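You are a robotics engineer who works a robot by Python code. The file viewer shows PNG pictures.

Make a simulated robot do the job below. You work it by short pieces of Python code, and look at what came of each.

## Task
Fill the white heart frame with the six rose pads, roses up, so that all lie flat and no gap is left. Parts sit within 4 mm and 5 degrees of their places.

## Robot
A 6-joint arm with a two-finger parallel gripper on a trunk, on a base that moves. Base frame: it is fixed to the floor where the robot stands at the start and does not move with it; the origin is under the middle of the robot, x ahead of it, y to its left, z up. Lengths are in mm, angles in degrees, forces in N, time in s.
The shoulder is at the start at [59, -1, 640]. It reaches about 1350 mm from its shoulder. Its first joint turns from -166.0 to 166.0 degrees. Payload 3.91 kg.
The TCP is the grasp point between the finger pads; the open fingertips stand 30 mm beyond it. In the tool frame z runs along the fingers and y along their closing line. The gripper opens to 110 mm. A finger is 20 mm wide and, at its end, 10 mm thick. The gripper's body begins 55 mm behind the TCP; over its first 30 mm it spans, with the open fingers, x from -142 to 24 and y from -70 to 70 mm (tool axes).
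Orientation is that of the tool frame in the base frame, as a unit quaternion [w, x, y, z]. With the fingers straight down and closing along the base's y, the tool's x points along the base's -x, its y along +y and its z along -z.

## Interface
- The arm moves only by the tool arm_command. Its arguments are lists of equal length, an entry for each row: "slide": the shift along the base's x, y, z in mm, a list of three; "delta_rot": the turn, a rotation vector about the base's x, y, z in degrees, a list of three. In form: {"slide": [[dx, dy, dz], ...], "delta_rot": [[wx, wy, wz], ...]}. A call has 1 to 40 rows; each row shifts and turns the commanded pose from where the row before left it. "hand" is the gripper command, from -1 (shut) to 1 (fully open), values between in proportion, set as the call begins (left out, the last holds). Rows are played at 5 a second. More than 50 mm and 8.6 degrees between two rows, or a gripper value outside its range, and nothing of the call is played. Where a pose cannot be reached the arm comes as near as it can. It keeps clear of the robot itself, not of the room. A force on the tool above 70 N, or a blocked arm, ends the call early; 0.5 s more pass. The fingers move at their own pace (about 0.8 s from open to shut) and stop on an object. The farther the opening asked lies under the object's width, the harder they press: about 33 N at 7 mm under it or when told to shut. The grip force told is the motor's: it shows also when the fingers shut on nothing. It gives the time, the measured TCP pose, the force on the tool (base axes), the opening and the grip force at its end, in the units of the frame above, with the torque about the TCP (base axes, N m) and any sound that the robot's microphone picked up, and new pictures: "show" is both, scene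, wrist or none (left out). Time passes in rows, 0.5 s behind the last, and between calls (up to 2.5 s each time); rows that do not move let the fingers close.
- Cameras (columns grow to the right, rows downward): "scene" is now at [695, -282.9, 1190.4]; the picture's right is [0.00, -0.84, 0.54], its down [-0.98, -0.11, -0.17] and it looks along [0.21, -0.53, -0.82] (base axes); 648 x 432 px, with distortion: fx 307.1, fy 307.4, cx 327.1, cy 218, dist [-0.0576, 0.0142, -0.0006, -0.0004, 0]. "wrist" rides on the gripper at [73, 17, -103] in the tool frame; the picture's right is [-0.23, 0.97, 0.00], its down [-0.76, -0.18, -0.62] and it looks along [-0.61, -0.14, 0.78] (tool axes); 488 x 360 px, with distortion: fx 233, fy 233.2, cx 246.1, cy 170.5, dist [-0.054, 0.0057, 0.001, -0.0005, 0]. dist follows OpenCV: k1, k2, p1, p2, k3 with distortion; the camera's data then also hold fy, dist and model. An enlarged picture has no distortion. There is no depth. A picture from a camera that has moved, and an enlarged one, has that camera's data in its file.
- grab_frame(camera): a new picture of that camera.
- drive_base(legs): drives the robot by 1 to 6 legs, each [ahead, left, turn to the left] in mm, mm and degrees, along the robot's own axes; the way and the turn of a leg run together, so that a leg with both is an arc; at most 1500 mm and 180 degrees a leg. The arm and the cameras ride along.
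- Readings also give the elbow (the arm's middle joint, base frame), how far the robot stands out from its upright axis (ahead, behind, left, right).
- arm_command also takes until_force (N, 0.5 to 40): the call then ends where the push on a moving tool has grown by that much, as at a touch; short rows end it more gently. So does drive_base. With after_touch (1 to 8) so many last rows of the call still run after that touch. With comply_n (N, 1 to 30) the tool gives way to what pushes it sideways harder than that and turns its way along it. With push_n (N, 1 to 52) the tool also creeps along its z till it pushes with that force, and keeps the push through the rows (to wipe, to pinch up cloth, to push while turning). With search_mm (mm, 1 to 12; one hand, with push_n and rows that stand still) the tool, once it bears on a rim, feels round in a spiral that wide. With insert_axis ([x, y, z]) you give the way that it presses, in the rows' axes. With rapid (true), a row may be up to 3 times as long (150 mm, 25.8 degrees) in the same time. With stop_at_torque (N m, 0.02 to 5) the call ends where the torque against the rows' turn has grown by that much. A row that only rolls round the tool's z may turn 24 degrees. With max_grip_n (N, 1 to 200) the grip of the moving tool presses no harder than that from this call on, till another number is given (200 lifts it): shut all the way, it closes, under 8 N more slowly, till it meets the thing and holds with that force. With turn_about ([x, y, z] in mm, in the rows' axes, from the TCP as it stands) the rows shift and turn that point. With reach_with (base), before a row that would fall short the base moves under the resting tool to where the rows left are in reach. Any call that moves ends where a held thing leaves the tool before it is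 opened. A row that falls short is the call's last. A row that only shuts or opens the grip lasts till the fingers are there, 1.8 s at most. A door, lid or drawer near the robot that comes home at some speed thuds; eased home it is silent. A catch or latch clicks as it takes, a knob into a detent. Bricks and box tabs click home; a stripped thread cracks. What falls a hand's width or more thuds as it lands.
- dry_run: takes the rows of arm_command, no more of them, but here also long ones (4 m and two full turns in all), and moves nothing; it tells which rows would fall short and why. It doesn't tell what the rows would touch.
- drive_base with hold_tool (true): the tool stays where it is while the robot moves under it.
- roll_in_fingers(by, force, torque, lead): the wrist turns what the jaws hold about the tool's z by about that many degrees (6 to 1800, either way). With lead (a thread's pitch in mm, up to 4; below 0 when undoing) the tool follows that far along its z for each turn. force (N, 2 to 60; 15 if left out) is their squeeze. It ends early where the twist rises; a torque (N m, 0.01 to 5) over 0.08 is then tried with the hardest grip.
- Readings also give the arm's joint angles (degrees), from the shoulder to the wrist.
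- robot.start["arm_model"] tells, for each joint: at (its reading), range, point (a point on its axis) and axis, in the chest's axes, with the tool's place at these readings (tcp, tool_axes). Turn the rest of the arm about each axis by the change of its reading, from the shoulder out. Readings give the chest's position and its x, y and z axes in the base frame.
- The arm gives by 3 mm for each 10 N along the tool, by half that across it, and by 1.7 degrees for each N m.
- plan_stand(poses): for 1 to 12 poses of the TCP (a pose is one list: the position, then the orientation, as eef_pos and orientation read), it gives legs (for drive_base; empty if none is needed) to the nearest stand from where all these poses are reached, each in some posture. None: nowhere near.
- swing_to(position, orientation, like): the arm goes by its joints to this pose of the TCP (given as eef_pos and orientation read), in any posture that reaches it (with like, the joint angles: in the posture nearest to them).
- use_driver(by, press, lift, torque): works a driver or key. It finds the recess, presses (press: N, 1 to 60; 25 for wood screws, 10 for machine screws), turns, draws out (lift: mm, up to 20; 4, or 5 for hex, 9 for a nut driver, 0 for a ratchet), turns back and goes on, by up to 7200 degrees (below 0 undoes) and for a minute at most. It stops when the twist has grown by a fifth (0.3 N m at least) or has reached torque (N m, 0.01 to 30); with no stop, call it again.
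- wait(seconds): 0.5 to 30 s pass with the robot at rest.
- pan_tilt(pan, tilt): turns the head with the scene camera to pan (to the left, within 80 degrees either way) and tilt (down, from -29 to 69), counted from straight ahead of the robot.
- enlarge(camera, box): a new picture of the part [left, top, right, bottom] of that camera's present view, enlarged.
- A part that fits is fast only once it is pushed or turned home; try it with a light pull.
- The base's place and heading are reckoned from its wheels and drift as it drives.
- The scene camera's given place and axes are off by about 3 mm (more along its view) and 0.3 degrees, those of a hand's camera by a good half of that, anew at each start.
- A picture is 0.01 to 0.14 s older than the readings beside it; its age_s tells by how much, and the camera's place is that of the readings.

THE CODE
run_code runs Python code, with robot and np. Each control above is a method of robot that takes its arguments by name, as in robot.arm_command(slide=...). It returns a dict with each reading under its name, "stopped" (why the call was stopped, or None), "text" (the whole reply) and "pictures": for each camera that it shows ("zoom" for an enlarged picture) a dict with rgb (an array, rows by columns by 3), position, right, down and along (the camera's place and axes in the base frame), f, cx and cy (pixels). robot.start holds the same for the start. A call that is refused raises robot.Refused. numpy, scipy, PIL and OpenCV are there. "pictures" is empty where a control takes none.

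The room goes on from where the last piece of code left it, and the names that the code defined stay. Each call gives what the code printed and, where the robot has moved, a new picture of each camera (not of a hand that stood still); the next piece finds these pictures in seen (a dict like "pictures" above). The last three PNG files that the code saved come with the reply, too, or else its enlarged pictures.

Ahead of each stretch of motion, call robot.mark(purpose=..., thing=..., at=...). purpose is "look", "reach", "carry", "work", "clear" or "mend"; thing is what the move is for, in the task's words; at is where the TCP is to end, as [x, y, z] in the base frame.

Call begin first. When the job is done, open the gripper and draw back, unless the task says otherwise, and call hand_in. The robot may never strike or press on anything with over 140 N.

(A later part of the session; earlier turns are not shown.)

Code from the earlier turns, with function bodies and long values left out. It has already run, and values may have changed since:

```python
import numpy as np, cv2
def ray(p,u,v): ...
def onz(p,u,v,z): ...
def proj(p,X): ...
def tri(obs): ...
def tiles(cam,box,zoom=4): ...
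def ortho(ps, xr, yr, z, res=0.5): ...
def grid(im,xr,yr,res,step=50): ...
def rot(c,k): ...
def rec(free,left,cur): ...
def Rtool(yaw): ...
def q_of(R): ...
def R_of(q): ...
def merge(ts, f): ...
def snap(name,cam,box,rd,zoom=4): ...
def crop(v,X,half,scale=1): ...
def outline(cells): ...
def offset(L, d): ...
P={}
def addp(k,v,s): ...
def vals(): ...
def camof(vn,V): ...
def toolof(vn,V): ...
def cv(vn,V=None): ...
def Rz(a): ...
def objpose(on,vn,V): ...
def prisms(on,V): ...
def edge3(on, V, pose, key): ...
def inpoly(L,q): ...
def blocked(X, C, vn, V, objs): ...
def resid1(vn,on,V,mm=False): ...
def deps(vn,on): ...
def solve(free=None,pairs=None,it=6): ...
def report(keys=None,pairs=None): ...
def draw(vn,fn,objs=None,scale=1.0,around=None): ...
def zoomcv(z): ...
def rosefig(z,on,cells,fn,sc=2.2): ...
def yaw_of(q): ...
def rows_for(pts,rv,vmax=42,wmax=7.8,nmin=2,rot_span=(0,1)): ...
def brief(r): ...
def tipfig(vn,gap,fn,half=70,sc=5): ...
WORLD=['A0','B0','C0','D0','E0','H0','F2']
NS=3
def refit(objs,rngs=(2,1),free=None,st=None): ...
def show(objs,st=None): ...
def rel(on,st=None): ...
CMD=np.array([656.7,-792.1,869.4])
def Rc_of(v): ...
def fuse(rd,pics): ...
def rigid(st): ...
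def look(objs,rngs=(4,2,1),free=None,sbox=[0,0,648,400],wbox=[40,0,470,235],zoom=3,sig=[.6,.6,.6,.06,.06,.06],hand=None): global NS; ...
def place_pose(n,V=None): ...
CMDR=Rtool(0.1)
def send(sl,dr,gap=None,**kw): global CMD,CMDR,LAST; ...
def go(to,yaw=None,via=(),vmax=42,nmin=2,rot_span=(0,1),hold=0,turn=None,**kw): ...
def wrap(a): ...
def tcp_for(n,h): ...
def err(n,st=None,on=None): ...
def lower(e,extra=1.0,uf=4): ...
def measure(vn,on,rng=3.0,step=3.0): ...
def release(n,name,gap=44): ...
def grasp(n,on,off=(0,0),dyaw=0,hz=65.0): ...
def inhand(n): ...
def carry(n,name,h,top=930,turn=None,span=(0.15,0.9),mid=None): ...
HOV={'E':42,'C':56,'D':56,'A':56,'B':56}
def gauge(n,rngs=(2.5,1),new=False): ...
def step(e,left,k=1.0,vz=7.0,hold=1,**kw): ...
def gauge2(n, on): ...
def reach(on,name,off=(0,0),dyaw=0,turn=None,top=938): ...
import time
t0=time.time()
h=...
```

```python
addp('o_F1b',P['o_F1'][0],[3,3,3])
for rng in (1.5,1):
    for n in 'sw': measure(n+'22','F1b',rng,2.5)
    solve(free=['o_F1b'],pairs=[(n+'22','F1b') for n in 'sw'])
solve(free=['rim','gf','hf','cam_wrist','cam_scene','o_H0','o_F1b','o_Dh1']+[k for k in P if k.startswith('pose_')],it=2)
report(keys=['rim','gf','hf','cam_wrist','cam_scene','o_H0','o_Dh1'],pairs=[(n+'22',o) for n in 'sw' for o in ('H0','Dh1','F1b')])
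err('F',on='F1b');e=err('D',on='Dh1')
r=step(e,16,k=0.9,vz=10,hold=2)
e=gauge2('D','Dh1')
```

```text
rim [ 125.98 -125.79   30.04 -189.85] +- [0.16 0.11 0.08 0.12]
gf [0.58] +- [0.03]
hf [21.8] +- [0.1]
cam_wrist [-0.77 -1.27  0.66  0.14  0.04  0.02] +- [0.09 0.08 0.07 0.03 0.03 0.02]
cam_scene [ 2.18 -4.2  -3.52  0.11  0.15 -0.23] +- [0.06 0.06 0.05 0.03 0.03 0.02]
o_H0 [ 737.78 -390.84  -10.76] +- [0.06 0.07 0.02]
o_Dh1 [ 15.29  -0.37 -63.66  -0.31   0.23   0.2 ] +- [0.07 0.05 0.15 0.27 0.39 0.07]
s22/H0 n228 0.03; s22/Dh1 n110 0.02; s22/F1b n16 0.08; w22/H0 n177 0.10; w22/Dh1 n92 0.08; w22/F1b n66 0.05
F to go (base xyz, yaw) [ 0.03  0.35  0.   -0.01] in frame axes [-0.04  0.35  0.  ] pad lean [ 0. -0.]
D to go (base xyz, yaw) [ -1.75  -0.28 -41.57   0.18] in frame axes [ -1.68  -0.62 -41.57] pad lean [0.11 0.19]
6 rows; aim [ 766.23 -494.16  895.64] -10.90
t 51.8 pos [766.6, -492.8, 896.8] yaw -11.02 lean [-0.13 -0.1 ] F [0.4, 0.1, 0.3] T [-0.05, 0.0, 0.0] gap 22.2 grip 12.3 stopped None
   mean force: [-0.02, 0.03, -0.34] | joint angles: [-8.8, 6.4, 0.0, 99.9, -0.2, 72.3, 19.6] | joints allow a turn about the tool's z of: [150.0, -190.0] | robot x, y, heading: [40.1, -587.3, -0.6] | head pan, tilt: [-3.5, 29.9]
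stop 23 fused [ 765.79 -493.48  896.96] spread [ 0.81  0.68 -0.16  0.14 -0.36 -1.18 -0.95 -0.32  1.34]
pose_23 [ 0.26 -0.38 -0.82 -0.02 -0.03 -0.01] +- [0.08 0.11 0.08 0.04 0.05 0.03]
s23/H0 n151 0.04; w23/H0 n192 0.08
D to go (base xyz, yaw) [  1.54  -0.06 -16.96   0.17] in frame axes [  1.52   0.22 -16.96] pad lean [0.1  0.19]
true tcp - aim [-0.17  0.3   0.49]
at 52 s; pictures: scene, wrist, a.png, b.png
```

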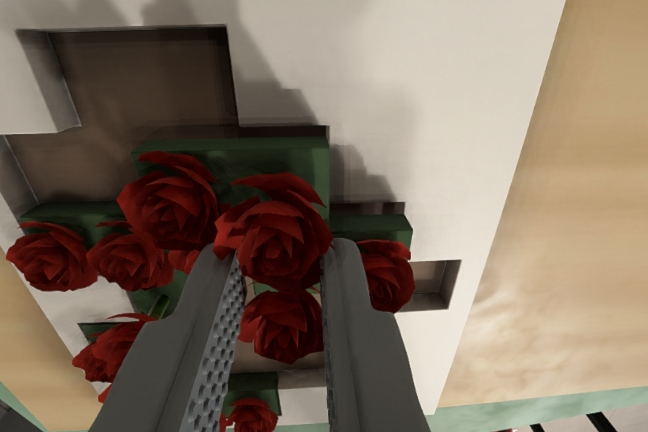

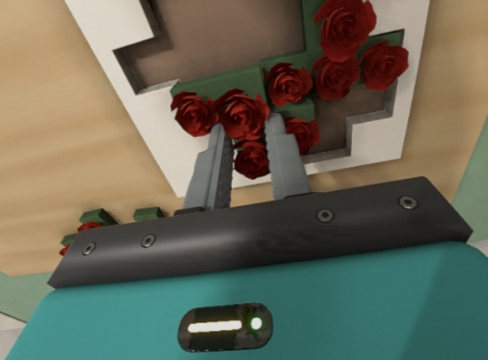

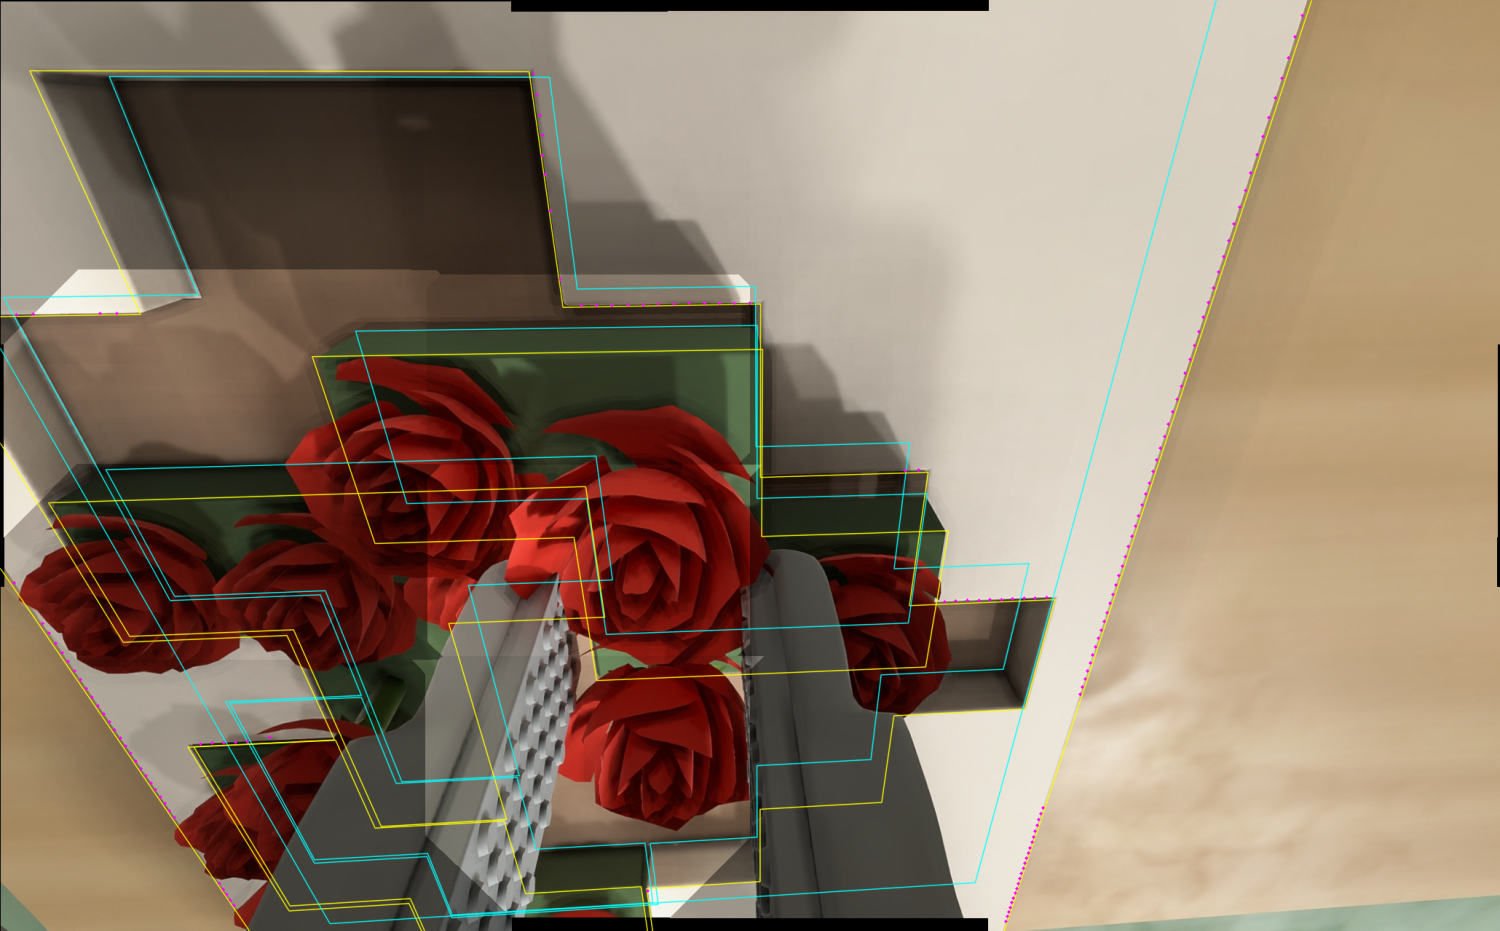

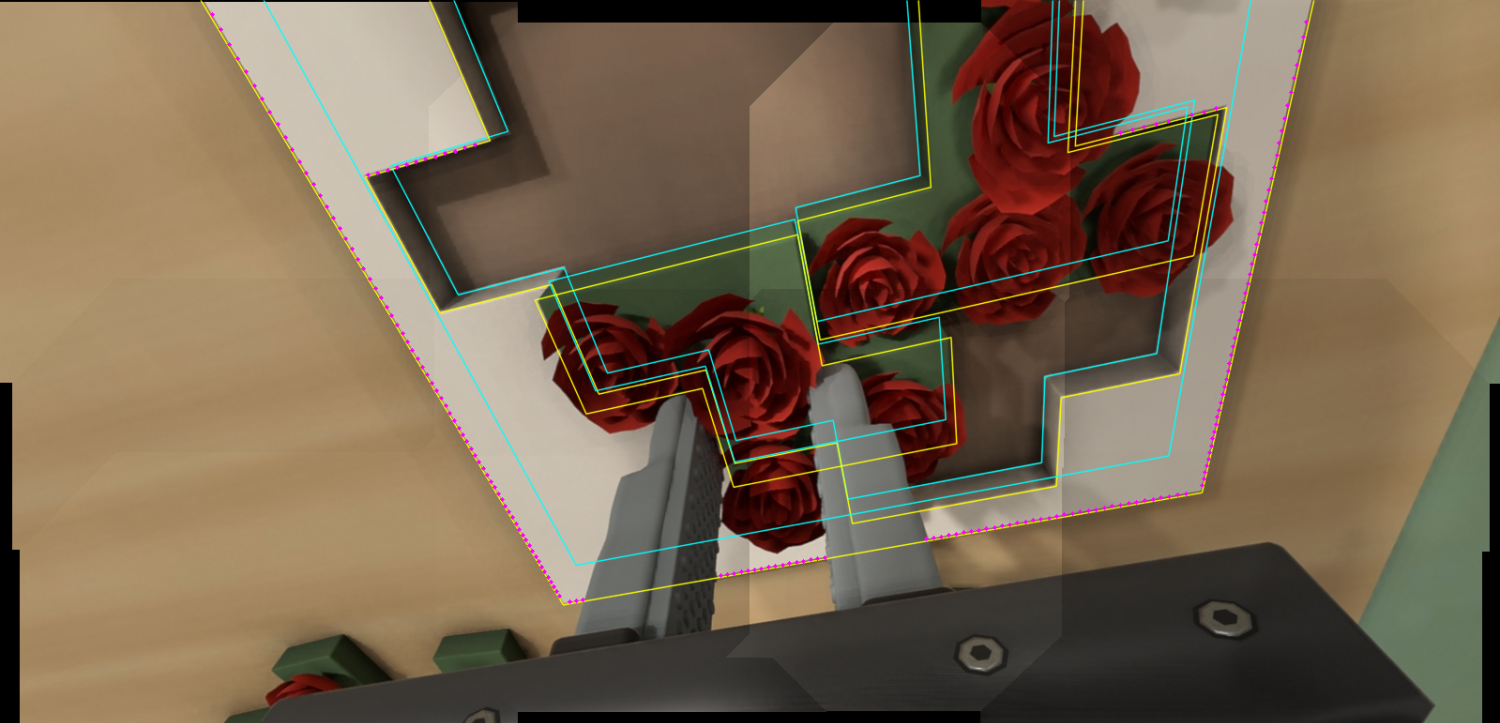

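```python
BM=np.array([0.6,-0.3,-0.5])
def insert(e,pref=(0,0),left=0.2,uf=4):
    b=toolof('s'+str(NS),vals())[0]-CMD
    dxy=e[:2]+(Rz(-10.8)@[pref[0],pref[1],0])[:2]+0.5*(b-BM)[:2];d=-e[2]-0.5*(b-BM)[2]-left
    z=np.array([1.0,1.2,1.8]);rest=d-z.sum();n=int(np.ceil(rest/3.6));w=np.ones(n+1);w[-1]=0.4;z=np.r_[z,rest*w/w.sum(),0]
    sl=np.zeros((len(z),3));sl[:,2]=-z;sl[0,:2]=dxy;dr=np.zeros_like(sl);dr[0,2]=e[3]
    return send(sl,dr,until_force=uf)
r=insert(e,pref=(0.1,-0.25))
e=gauge2('D','Dh1')
```

```text
9 rows; aim [ 767.43 -494.19  879.38] -10.73
t 53.8 pos [766.6, -493.3, 879.8] yaw -11.02 lean [-0.24 -0.09] F [-0.4, -0.5, 2.0] T [0.01, 0.0, -0.01] gap 22.2 grip 12.9 stopped None
   joint angles: [-8.9, 6.9, 0.0, 101.1, -0.1, 70.5, 19.7] | joints allow a turn about the tool's z of: [150.0, -190.0] | robot x, y, heading: [40.1, -587.3, -0.6] | head pan, tilt: [-3.5, 29.9]
stop 24 fused [ 767.22 -493.17  879.3 ] spread [-0.62 -0.13  0.5  -0.24 -0.14 -0.37  0.86  0.27 -0.13]
pose_24 [-0.14 -0.31 -0.   -0.01 -0.03 -0.04] +- [0.08 0.1  0.07 0.04 0.05 0.03]
s24/H0 n125 0.04; w24/H0 n187 0.11
D to go (base xyz, yaw) [ 0.43 -0.5  -0.13  0.19] in frame axes [ 0.52 -0.41 -0.13] pad lean [0.04 0.12]
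true tcp - aim [-0.35  0.71 -0.09]
at 54 s; pictures: scene, wrist, a.png, b.png
```

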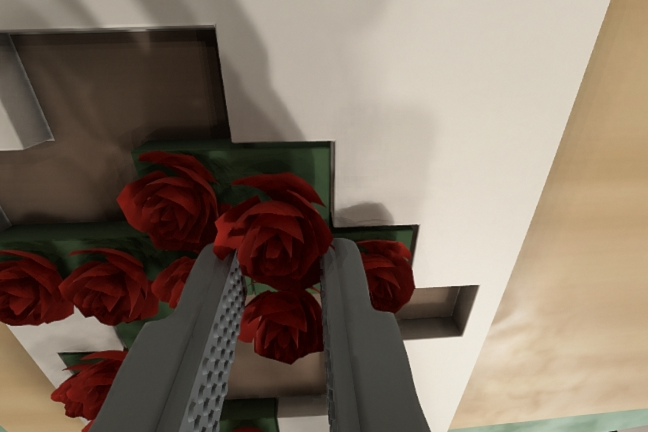

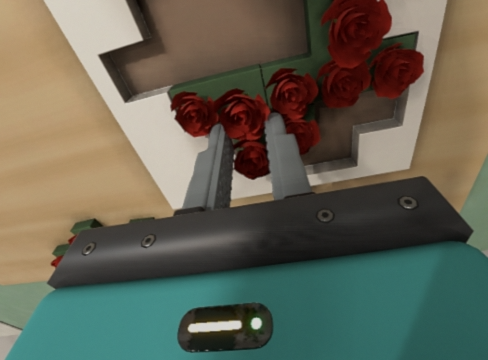

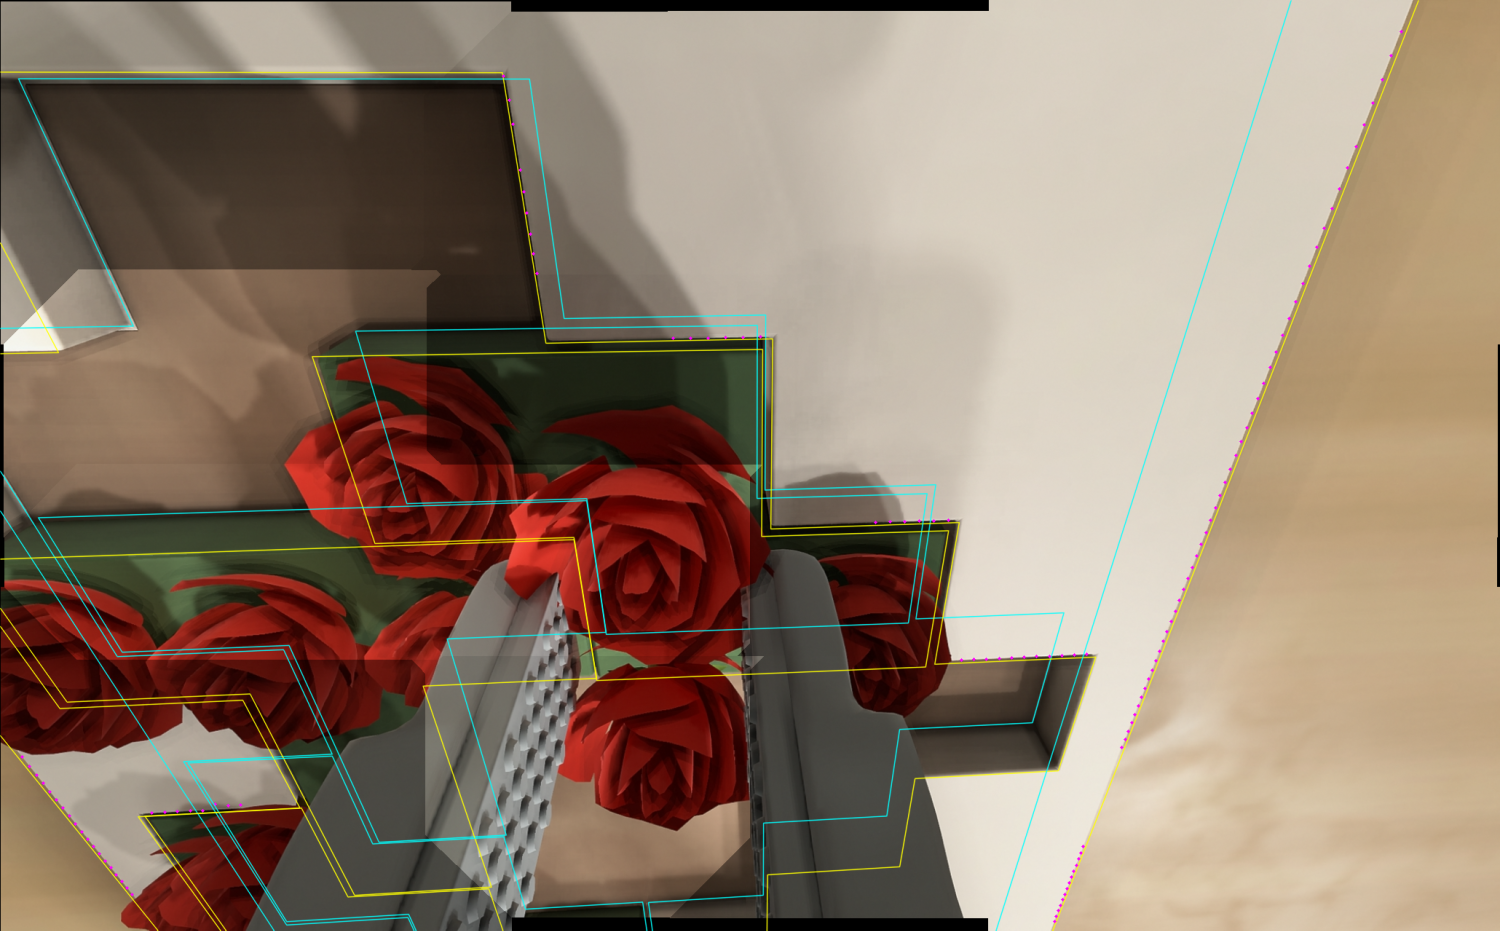

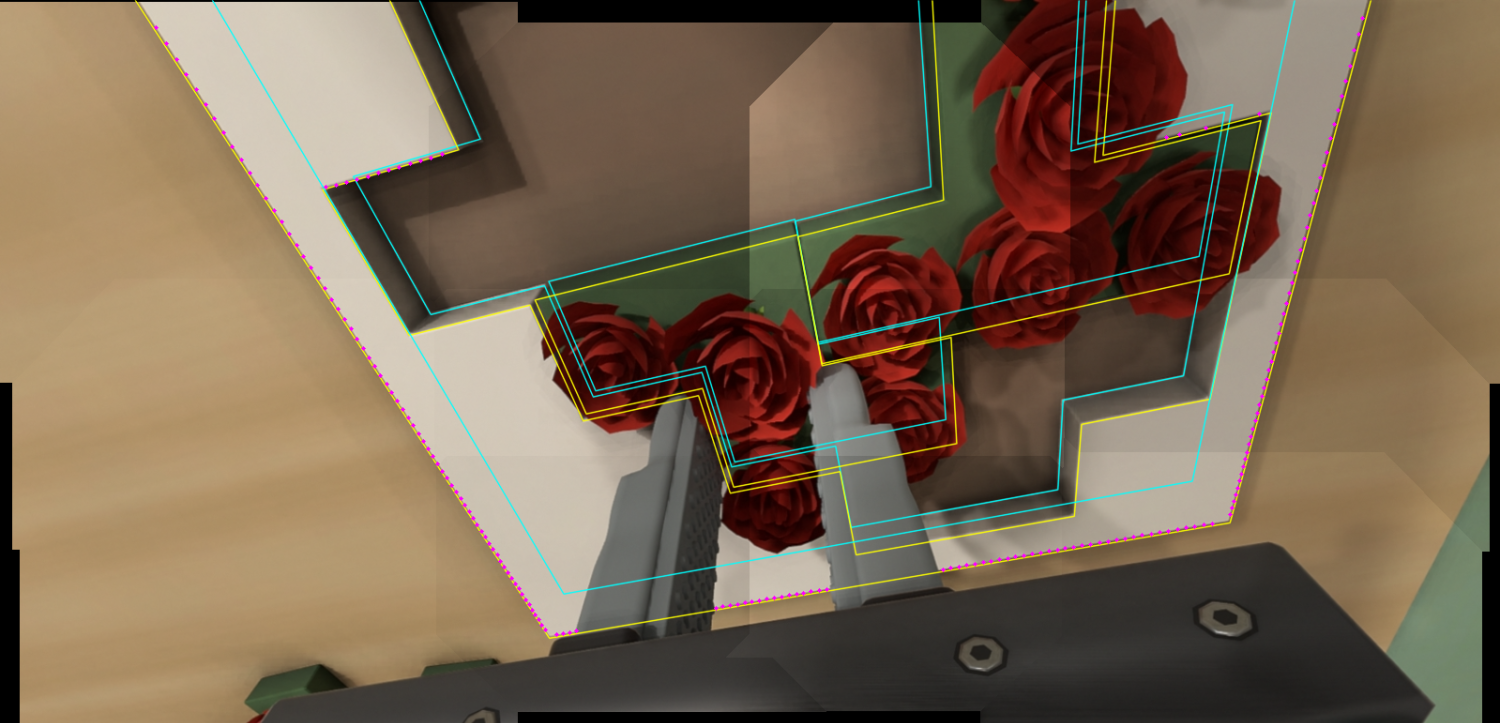

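```python
d=Rz(-10.8)@[1.0,-0.8,0]
r=send([[d[0],d[1],0.3],[0,0,0]],[[0,0,0]]*2)
e=gauge2('D','Dh1')
```

```text
2 rows; aim [ 768.26 -495.16  879.68] -10.73
t 54.6 pos [768.5, -493.5, 879.3] yaw -11.02 lean [-0.13 -0.1 ] F [-0.6, 0.4, 0.8] T [0.02, 0.01, 0.0] gap 22.2 grip 12.8 stopped None
   joint angles: [-8.8, 7.0, 0.0, 101.0, -0.1, 70.6, 19.5] | joints allow a turn about the tool's z of: [150.0, -190.0] | robot x, y, heading: [40.1, -587.3, -0.6] | head pan, tilt: [-3.5, 29.9]
stop 25 fused [ 767.84 -493.92  879.29] spread [ 0.66  0.42  0.01 -0.02 -0.09 -0.37 -0.64 -0.33  0.37]
pose_25 [ 0.1  -0.19  0.02  0.01 -0.03 -0.  ] +- [0.08 0.1  0.07 0.04 0.05 0.03]
s25/H0 n126 0.03; w25/H0 n189 0.10
D to go (base xyz, yaw) [-0.32  0.13 -0.12  0.16] in frame axes [-0.33  0.06 -0.12] pad lean [0.13 0.14]
true tcp - aim [-0.33  1.05 -0.37]
at 55 s; pictures: scene, wrist, a.png, b.png
```

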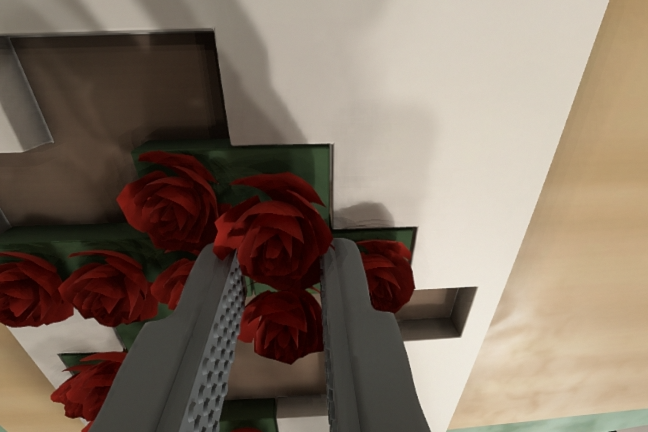

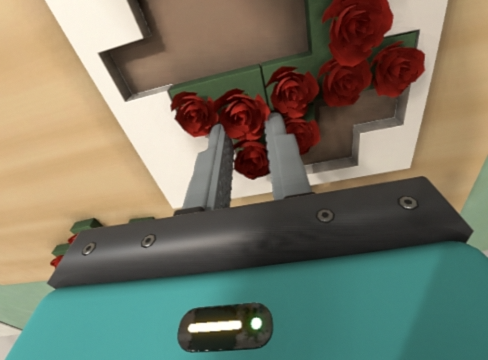

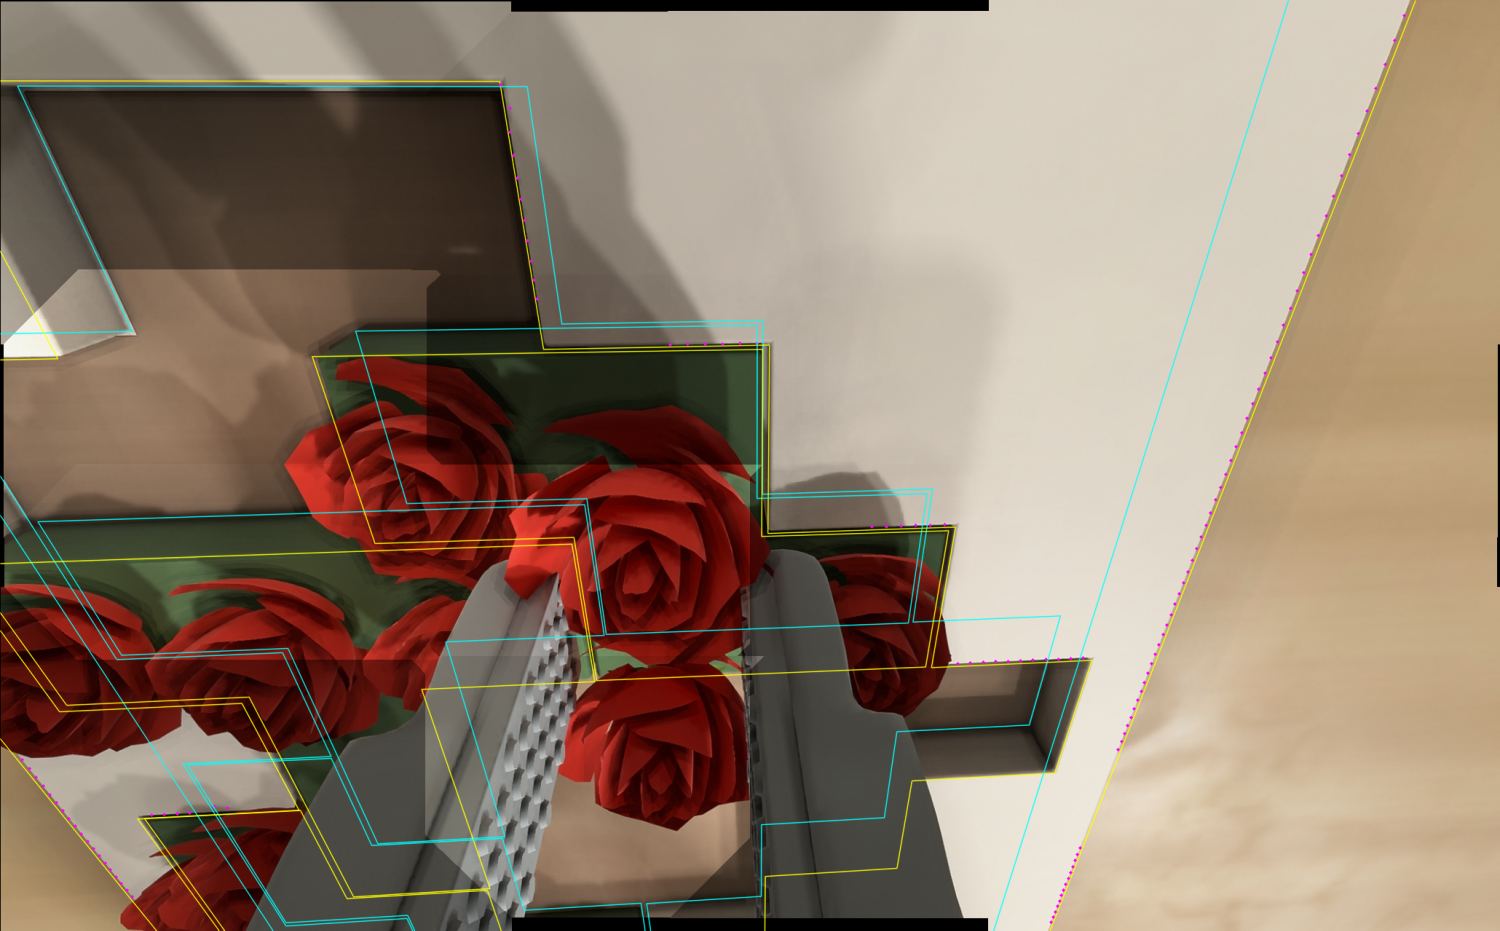

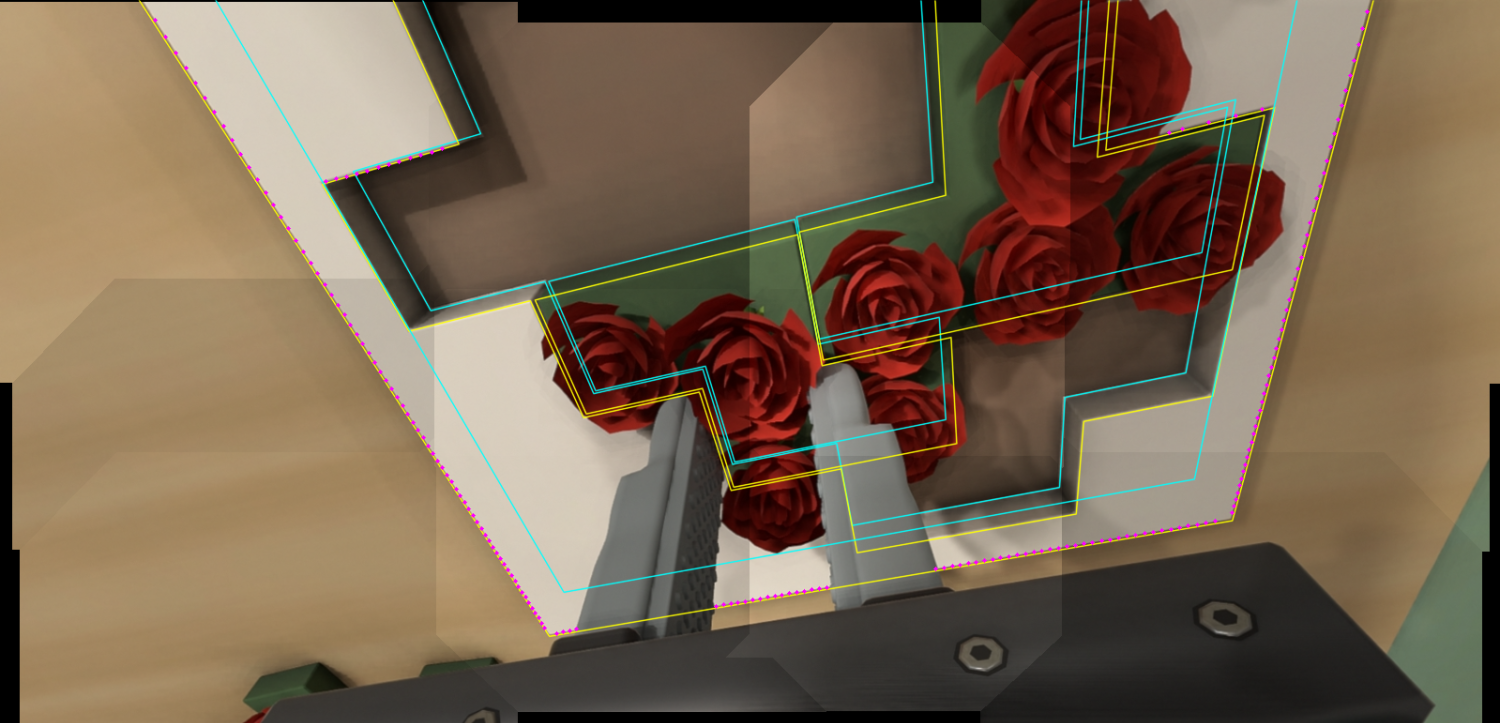

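```python
e=release('D','Z-shaped rose pad')
reach('C0','L-shaped rose pad')
```

```text
1 rows; aim [ 768.26 -495.16  879.68] -10.73
t 55.2 pos [768.0, -493.7, 879.6] yaw -10.55 lean [0. 0.] F [-1.4, 0.4, 1.6] T [-0.04, 0.05, -0.02] gap 44.8 grip 0.3 stopped None
   mean force: [0.05, 0.01, 0.92] | joint angles: [-8.8, 7.0, 0.0, 100.9, -0.2, 70.8, 19.1] | joints allow a turn about the tool's z of: [150.0, -190.0] | robot x, y, heading: [40.1, -587.3, -0.6] | head pan, tilt: [-3.5, 29.9]
stop 26 fused [ 767.87 -494.1   880.3 ] spread [ 0.13  0.4  -0.7  -0.26  0.01 -0.81  0.13 -0.41  1.51]
pose_26 [-0.23 -0.16 -0.47  0.   -0.07 -0.03] +- [0.06 0.08 0.05 0.04 0.04 0.03]
o_D1 [ 783.09 -497.19  -10.9 ] +- [0.07 0.08 0.1 ]
s26/H0 n108 0.06; s26/F1 n48 0.05; s26/E1 n42 0.11; s26/D1 n44 0.06; w26/H0 n156 0.13; w26/F1 n49 0.18; w26/D1 n55 0.04
D to go (base xyz, yaw) [-0.37  0.08 -0.    0.14] in frame axes [-0.38  0.01  0.  ] pad lean [ 0. -0.]
14 rows; aim [ 859.66 -766.38  903.32] -6.27
t 58.7 pos [859.4, -767.8, 902.1] yaw -6.54 lean [-0.35 -0.09] F [-0.4, 0.6, 0.1] T [0.0, -0.03, -0.04] gap 44.6 grip 0.0 stopped None
   joint angles: [13.2, 16.4, 0.0, 86.1, 0.4, 75.9, -7.1] | joints allow a turn about the tool's z of: [170.0, -160.0] | robot x, y, heading: [40.1, -587.3, -0.6] | head pan, tilt: [-3.5, 29.9]
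stop 27 fused [ 859.58 -767.49  901.44] spread [-0.18 -0.31  0.66 -0.16 -0.14 -0.37  0.35  0.45 -0.28]
pose_27 [-0.17 -0.39 -0.23 -0.01  0.    0.  ] +- [0.14 0.15 0.15 0.06 0.06 0.06]
o_C0 [ 859.66 -766.37   -6.28] +- [0.1  0.12 0.09]
s27/C0 n84 0.02; w27/C0 n93 0.04
pad in tool [ -0.46   1.2  -93.9   -0.18   0.31   0.27]
at 59 s; pictures: scene, wrist, a.png, b.png
```

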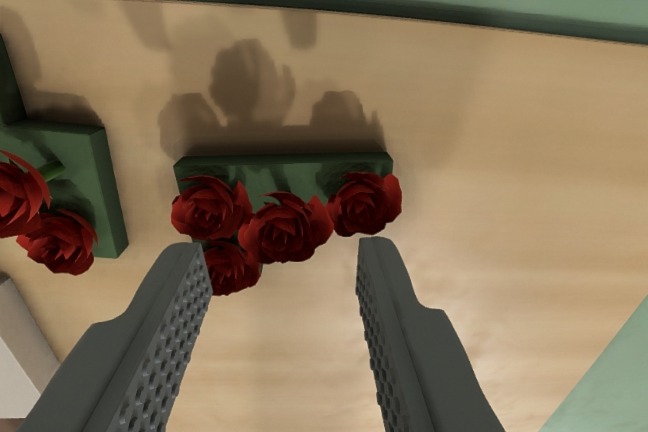

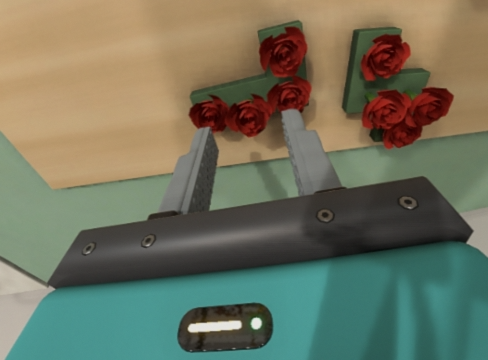

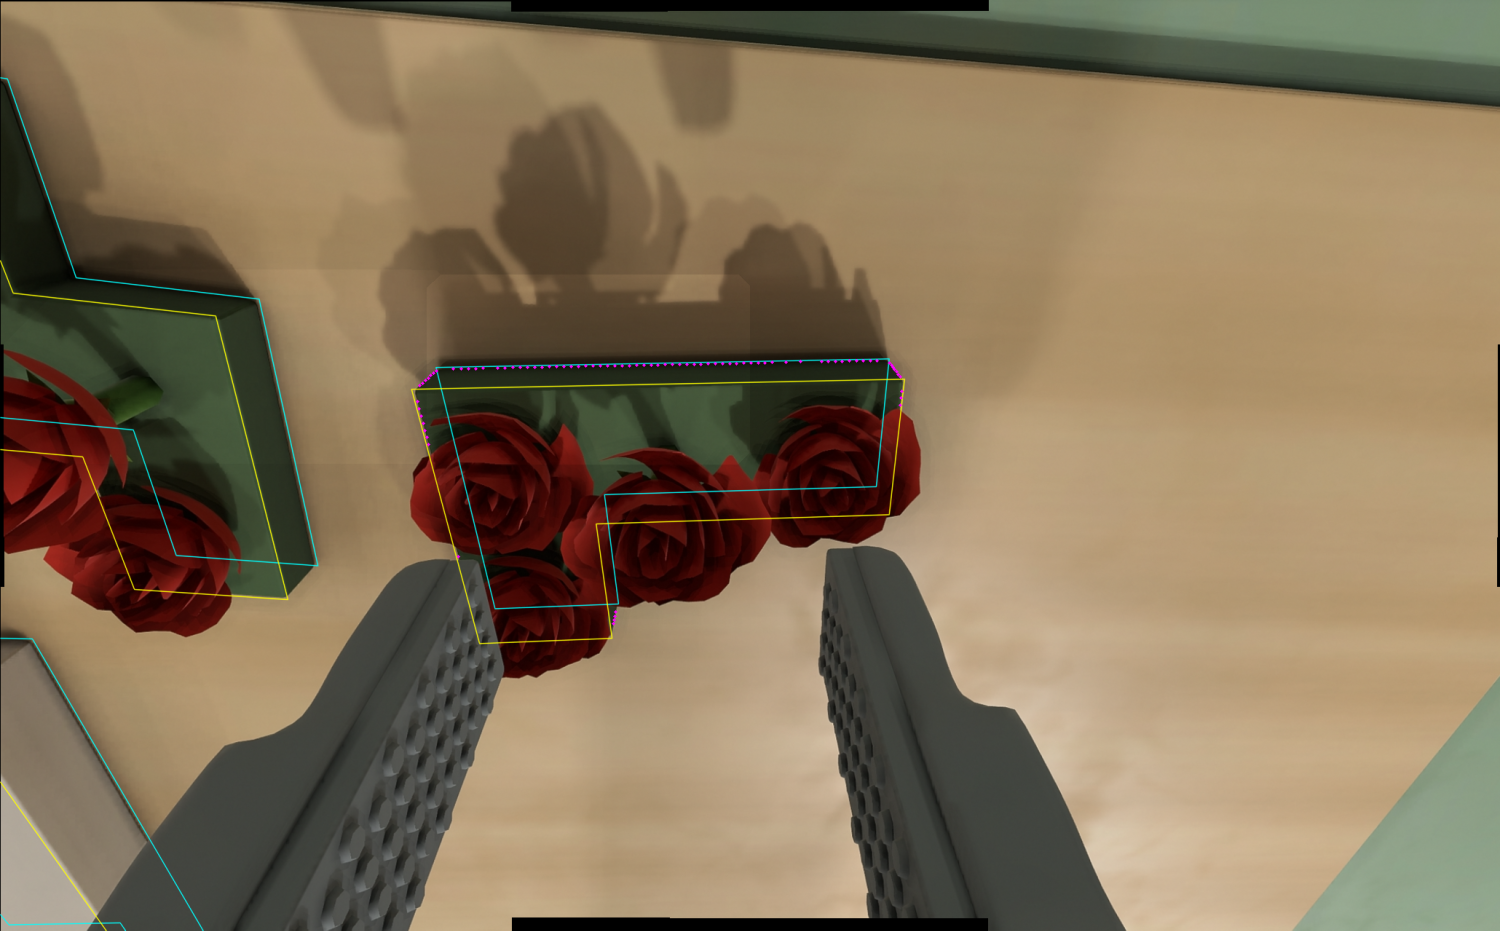

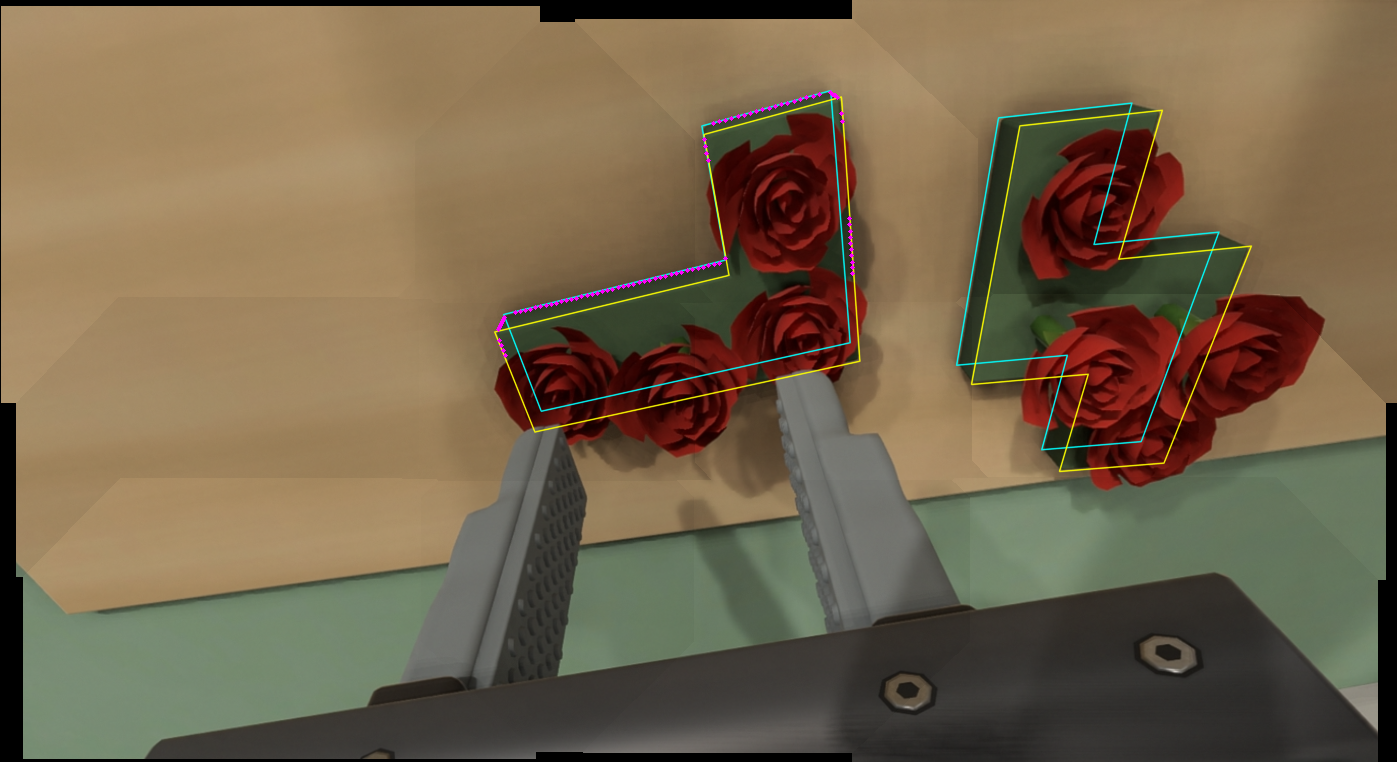

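```python
h=grasp('C','C0',hz=66.6)
if h is not None:
    h=inhand('C');show(['Ch'])
    p,ty=tcp_for('C',h);print(p,ty)
    print(robot.dry_run(slide=[[0,0,75],list(p+[0,0,56]-CMD-[0,0,75]),[0,0,-56]],delta_rot=[[0,0,0],[0,0,ty-yaw_of(q_of(CMDR))],[0,0,0]])['text'])
```

```text
5 rows; aim [ 859.78 -765.61  873.92] -6.28
t 60.4 pos [859.4, -765.2, 872.6] yaw -6.54 lean [-0.35 -0.09] F [0.2, 0.0, -0.1] T [0.01, 0.0, 0.0] gap 44.6 grip 0.2 stopped None
   joint angles: [13.0, 16.8, 0.0, 88.5, 0.4, 73.1, -7.0] | joints allow a turn about the tool's z of: [170.0, -160.0] | robot x, y, heading: [40.1, -587.3, -0.6] | head pan, tilt: [-3.5, 29.9]
stop 28 fused [ 858.92 -765.75  872.88] spread [ 0.48  0.55 -0.28 -0.2   0.48  0.19 -0.28 -1.03  0.09]
pose_28 [-0.11  0.41  0.32  0.01  0.    0.  ] +- [0.08 0.08 0.11 0.06 0.06 0.05]
s28/C0 n74 0.04; w28/C0 n101 0.03
pad in tool [  0.59  -1.14 -65.88  -0.17   0.31   0.26]
1 rows; aim [ 859.78 -765.61  873.92] -6.28
t 61.9 pos [860.3, -764.4, 873.7] yaw -6.42 lean [-0.11  0.12] F [0.5, 1.0, 0.8] T [-0.02, 0.01, 0.01] gap 26.9 grip 13.2 stopped None
   mean force: [0.01, -0.21, 0.27] | joint angles: [12.9, 16.9, 0.0, 88.3, 0.2, 73.3, -6.8] | joints allow a turn about the tool's z of: [170.0, -160.0] | robot x, y, heading: [40.1, -587.3, -0.6] | head pan, tilt: [-3.5, 29.9]
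stop 29 fused [ 859.42 -765.    873.71] spread [ 0.88  0.6  -0.01  0.03 -0.01 -0.84 -0.9  -0.59  0.85]
pose_29 [ 0.  0.  0.  0.  0. -0.] +- [0.6  0.6  0.6  0.06 0.06 0.06]
o_Ch [  0.4   -0.17 -65.65  -0.    -0.07   0.36] +- [0.09 0.05 0.12 0.3  0.67 0.09]
s29/Ch n76 0.02; w29/Ch n94 0.03
[ 694.15 -448.1   881.21] 78.87388066372438
every row is in reach
at 62 s; pictures: scene, wrist, a.png, b.png
```

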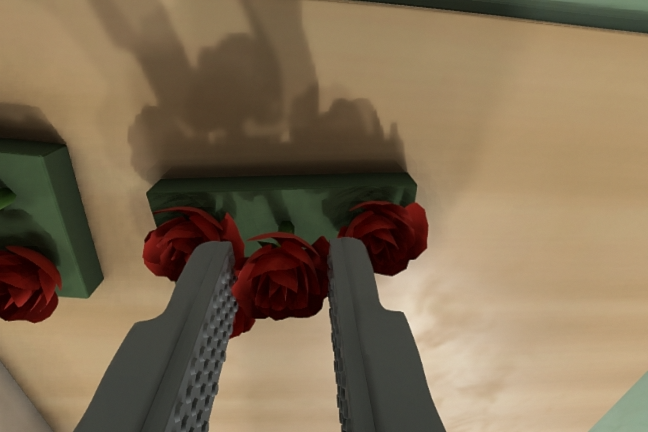

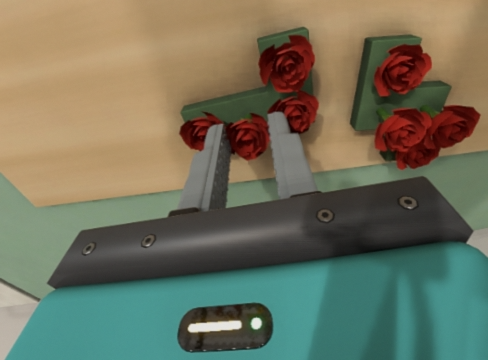

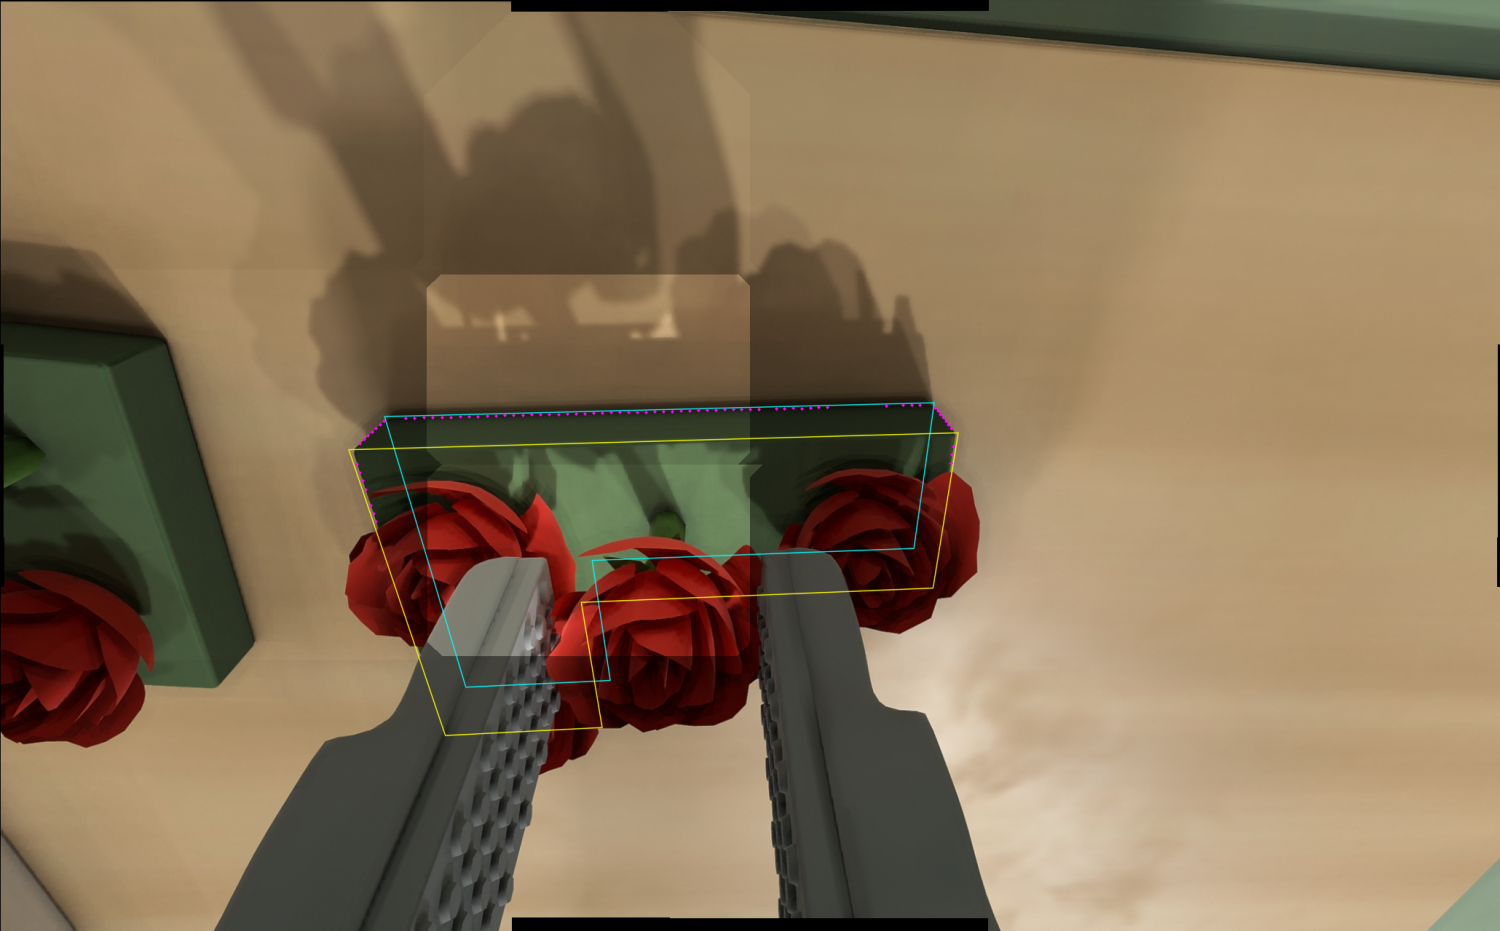

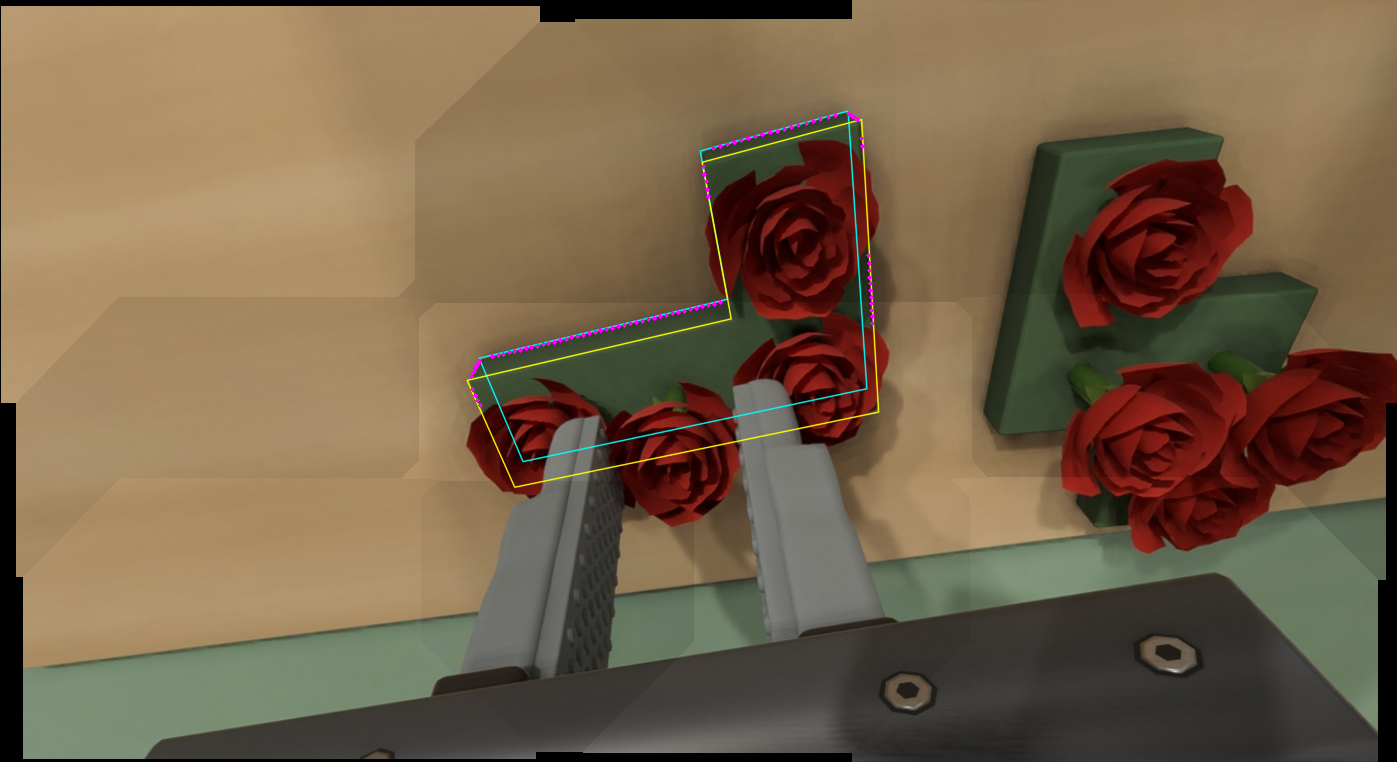

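```python
r=carry('C','L-shaped rose pad',h,top=955)
e=gauge('C',rngs=(4,2,1))
```

```text
place [ 694.15 -448.1   881.21] 78.87388066372438
21 rows; aim [ 694.15 -448.1   937.21] 78.87
t 66.9 pos [693.9, -447.3, 936.3] yaw 78.72 lean [-0.23  0.1 ] F [-0.2, -0.4, 0.2] T [-0.02, -0.02, 0.0] gap 26.9 grip 13.3 stopped None
   mean force: [0.09, -0.3, -0.18] | joint angles: [-14.3, -0.2, 0.0, 103.3, -0.3, 75.4, -64.8] | joints allow a turn about the tool's z of: [230.0, -100.0] | robot x, y, heading: [40.1, -587.3, -0.6] | head pan, tilt: [-3.5, 29.9]
stop 30 fused [ 693.45 -447.73  936.45] spread [ 0.45  0.43 -0.15  0.98 -0.56 -0.03 -1.44  0.13  0.18]
pose_30 [-1.57 -0.34  0.78 -0.04  0.    0.02] +- [0.17 0.13 0.12 0.05 0.05 0.03]
o_Ch1 [  0.78   0.25 -67.38  -0.36   0.29   0.71] +- [0.12 0.14 0.22 0.56 0.8  0.16]
s30/H0 n240 0.24; s30/Ch1 n44 0.06; w30/H0 n177 0.18; w30/Ch1 n64 0.11
C to go (base xyz, yaw) [  2.39  -0.48 -54.29  -0.15] in frame axes [  2.43  -0.05 -54.29] pad lean [-0.52  0.3 ]
true tcp - aim [-2.27  0.04  0.02]
at 67 s; pictures: scene, wrist, a.png, b.png
```

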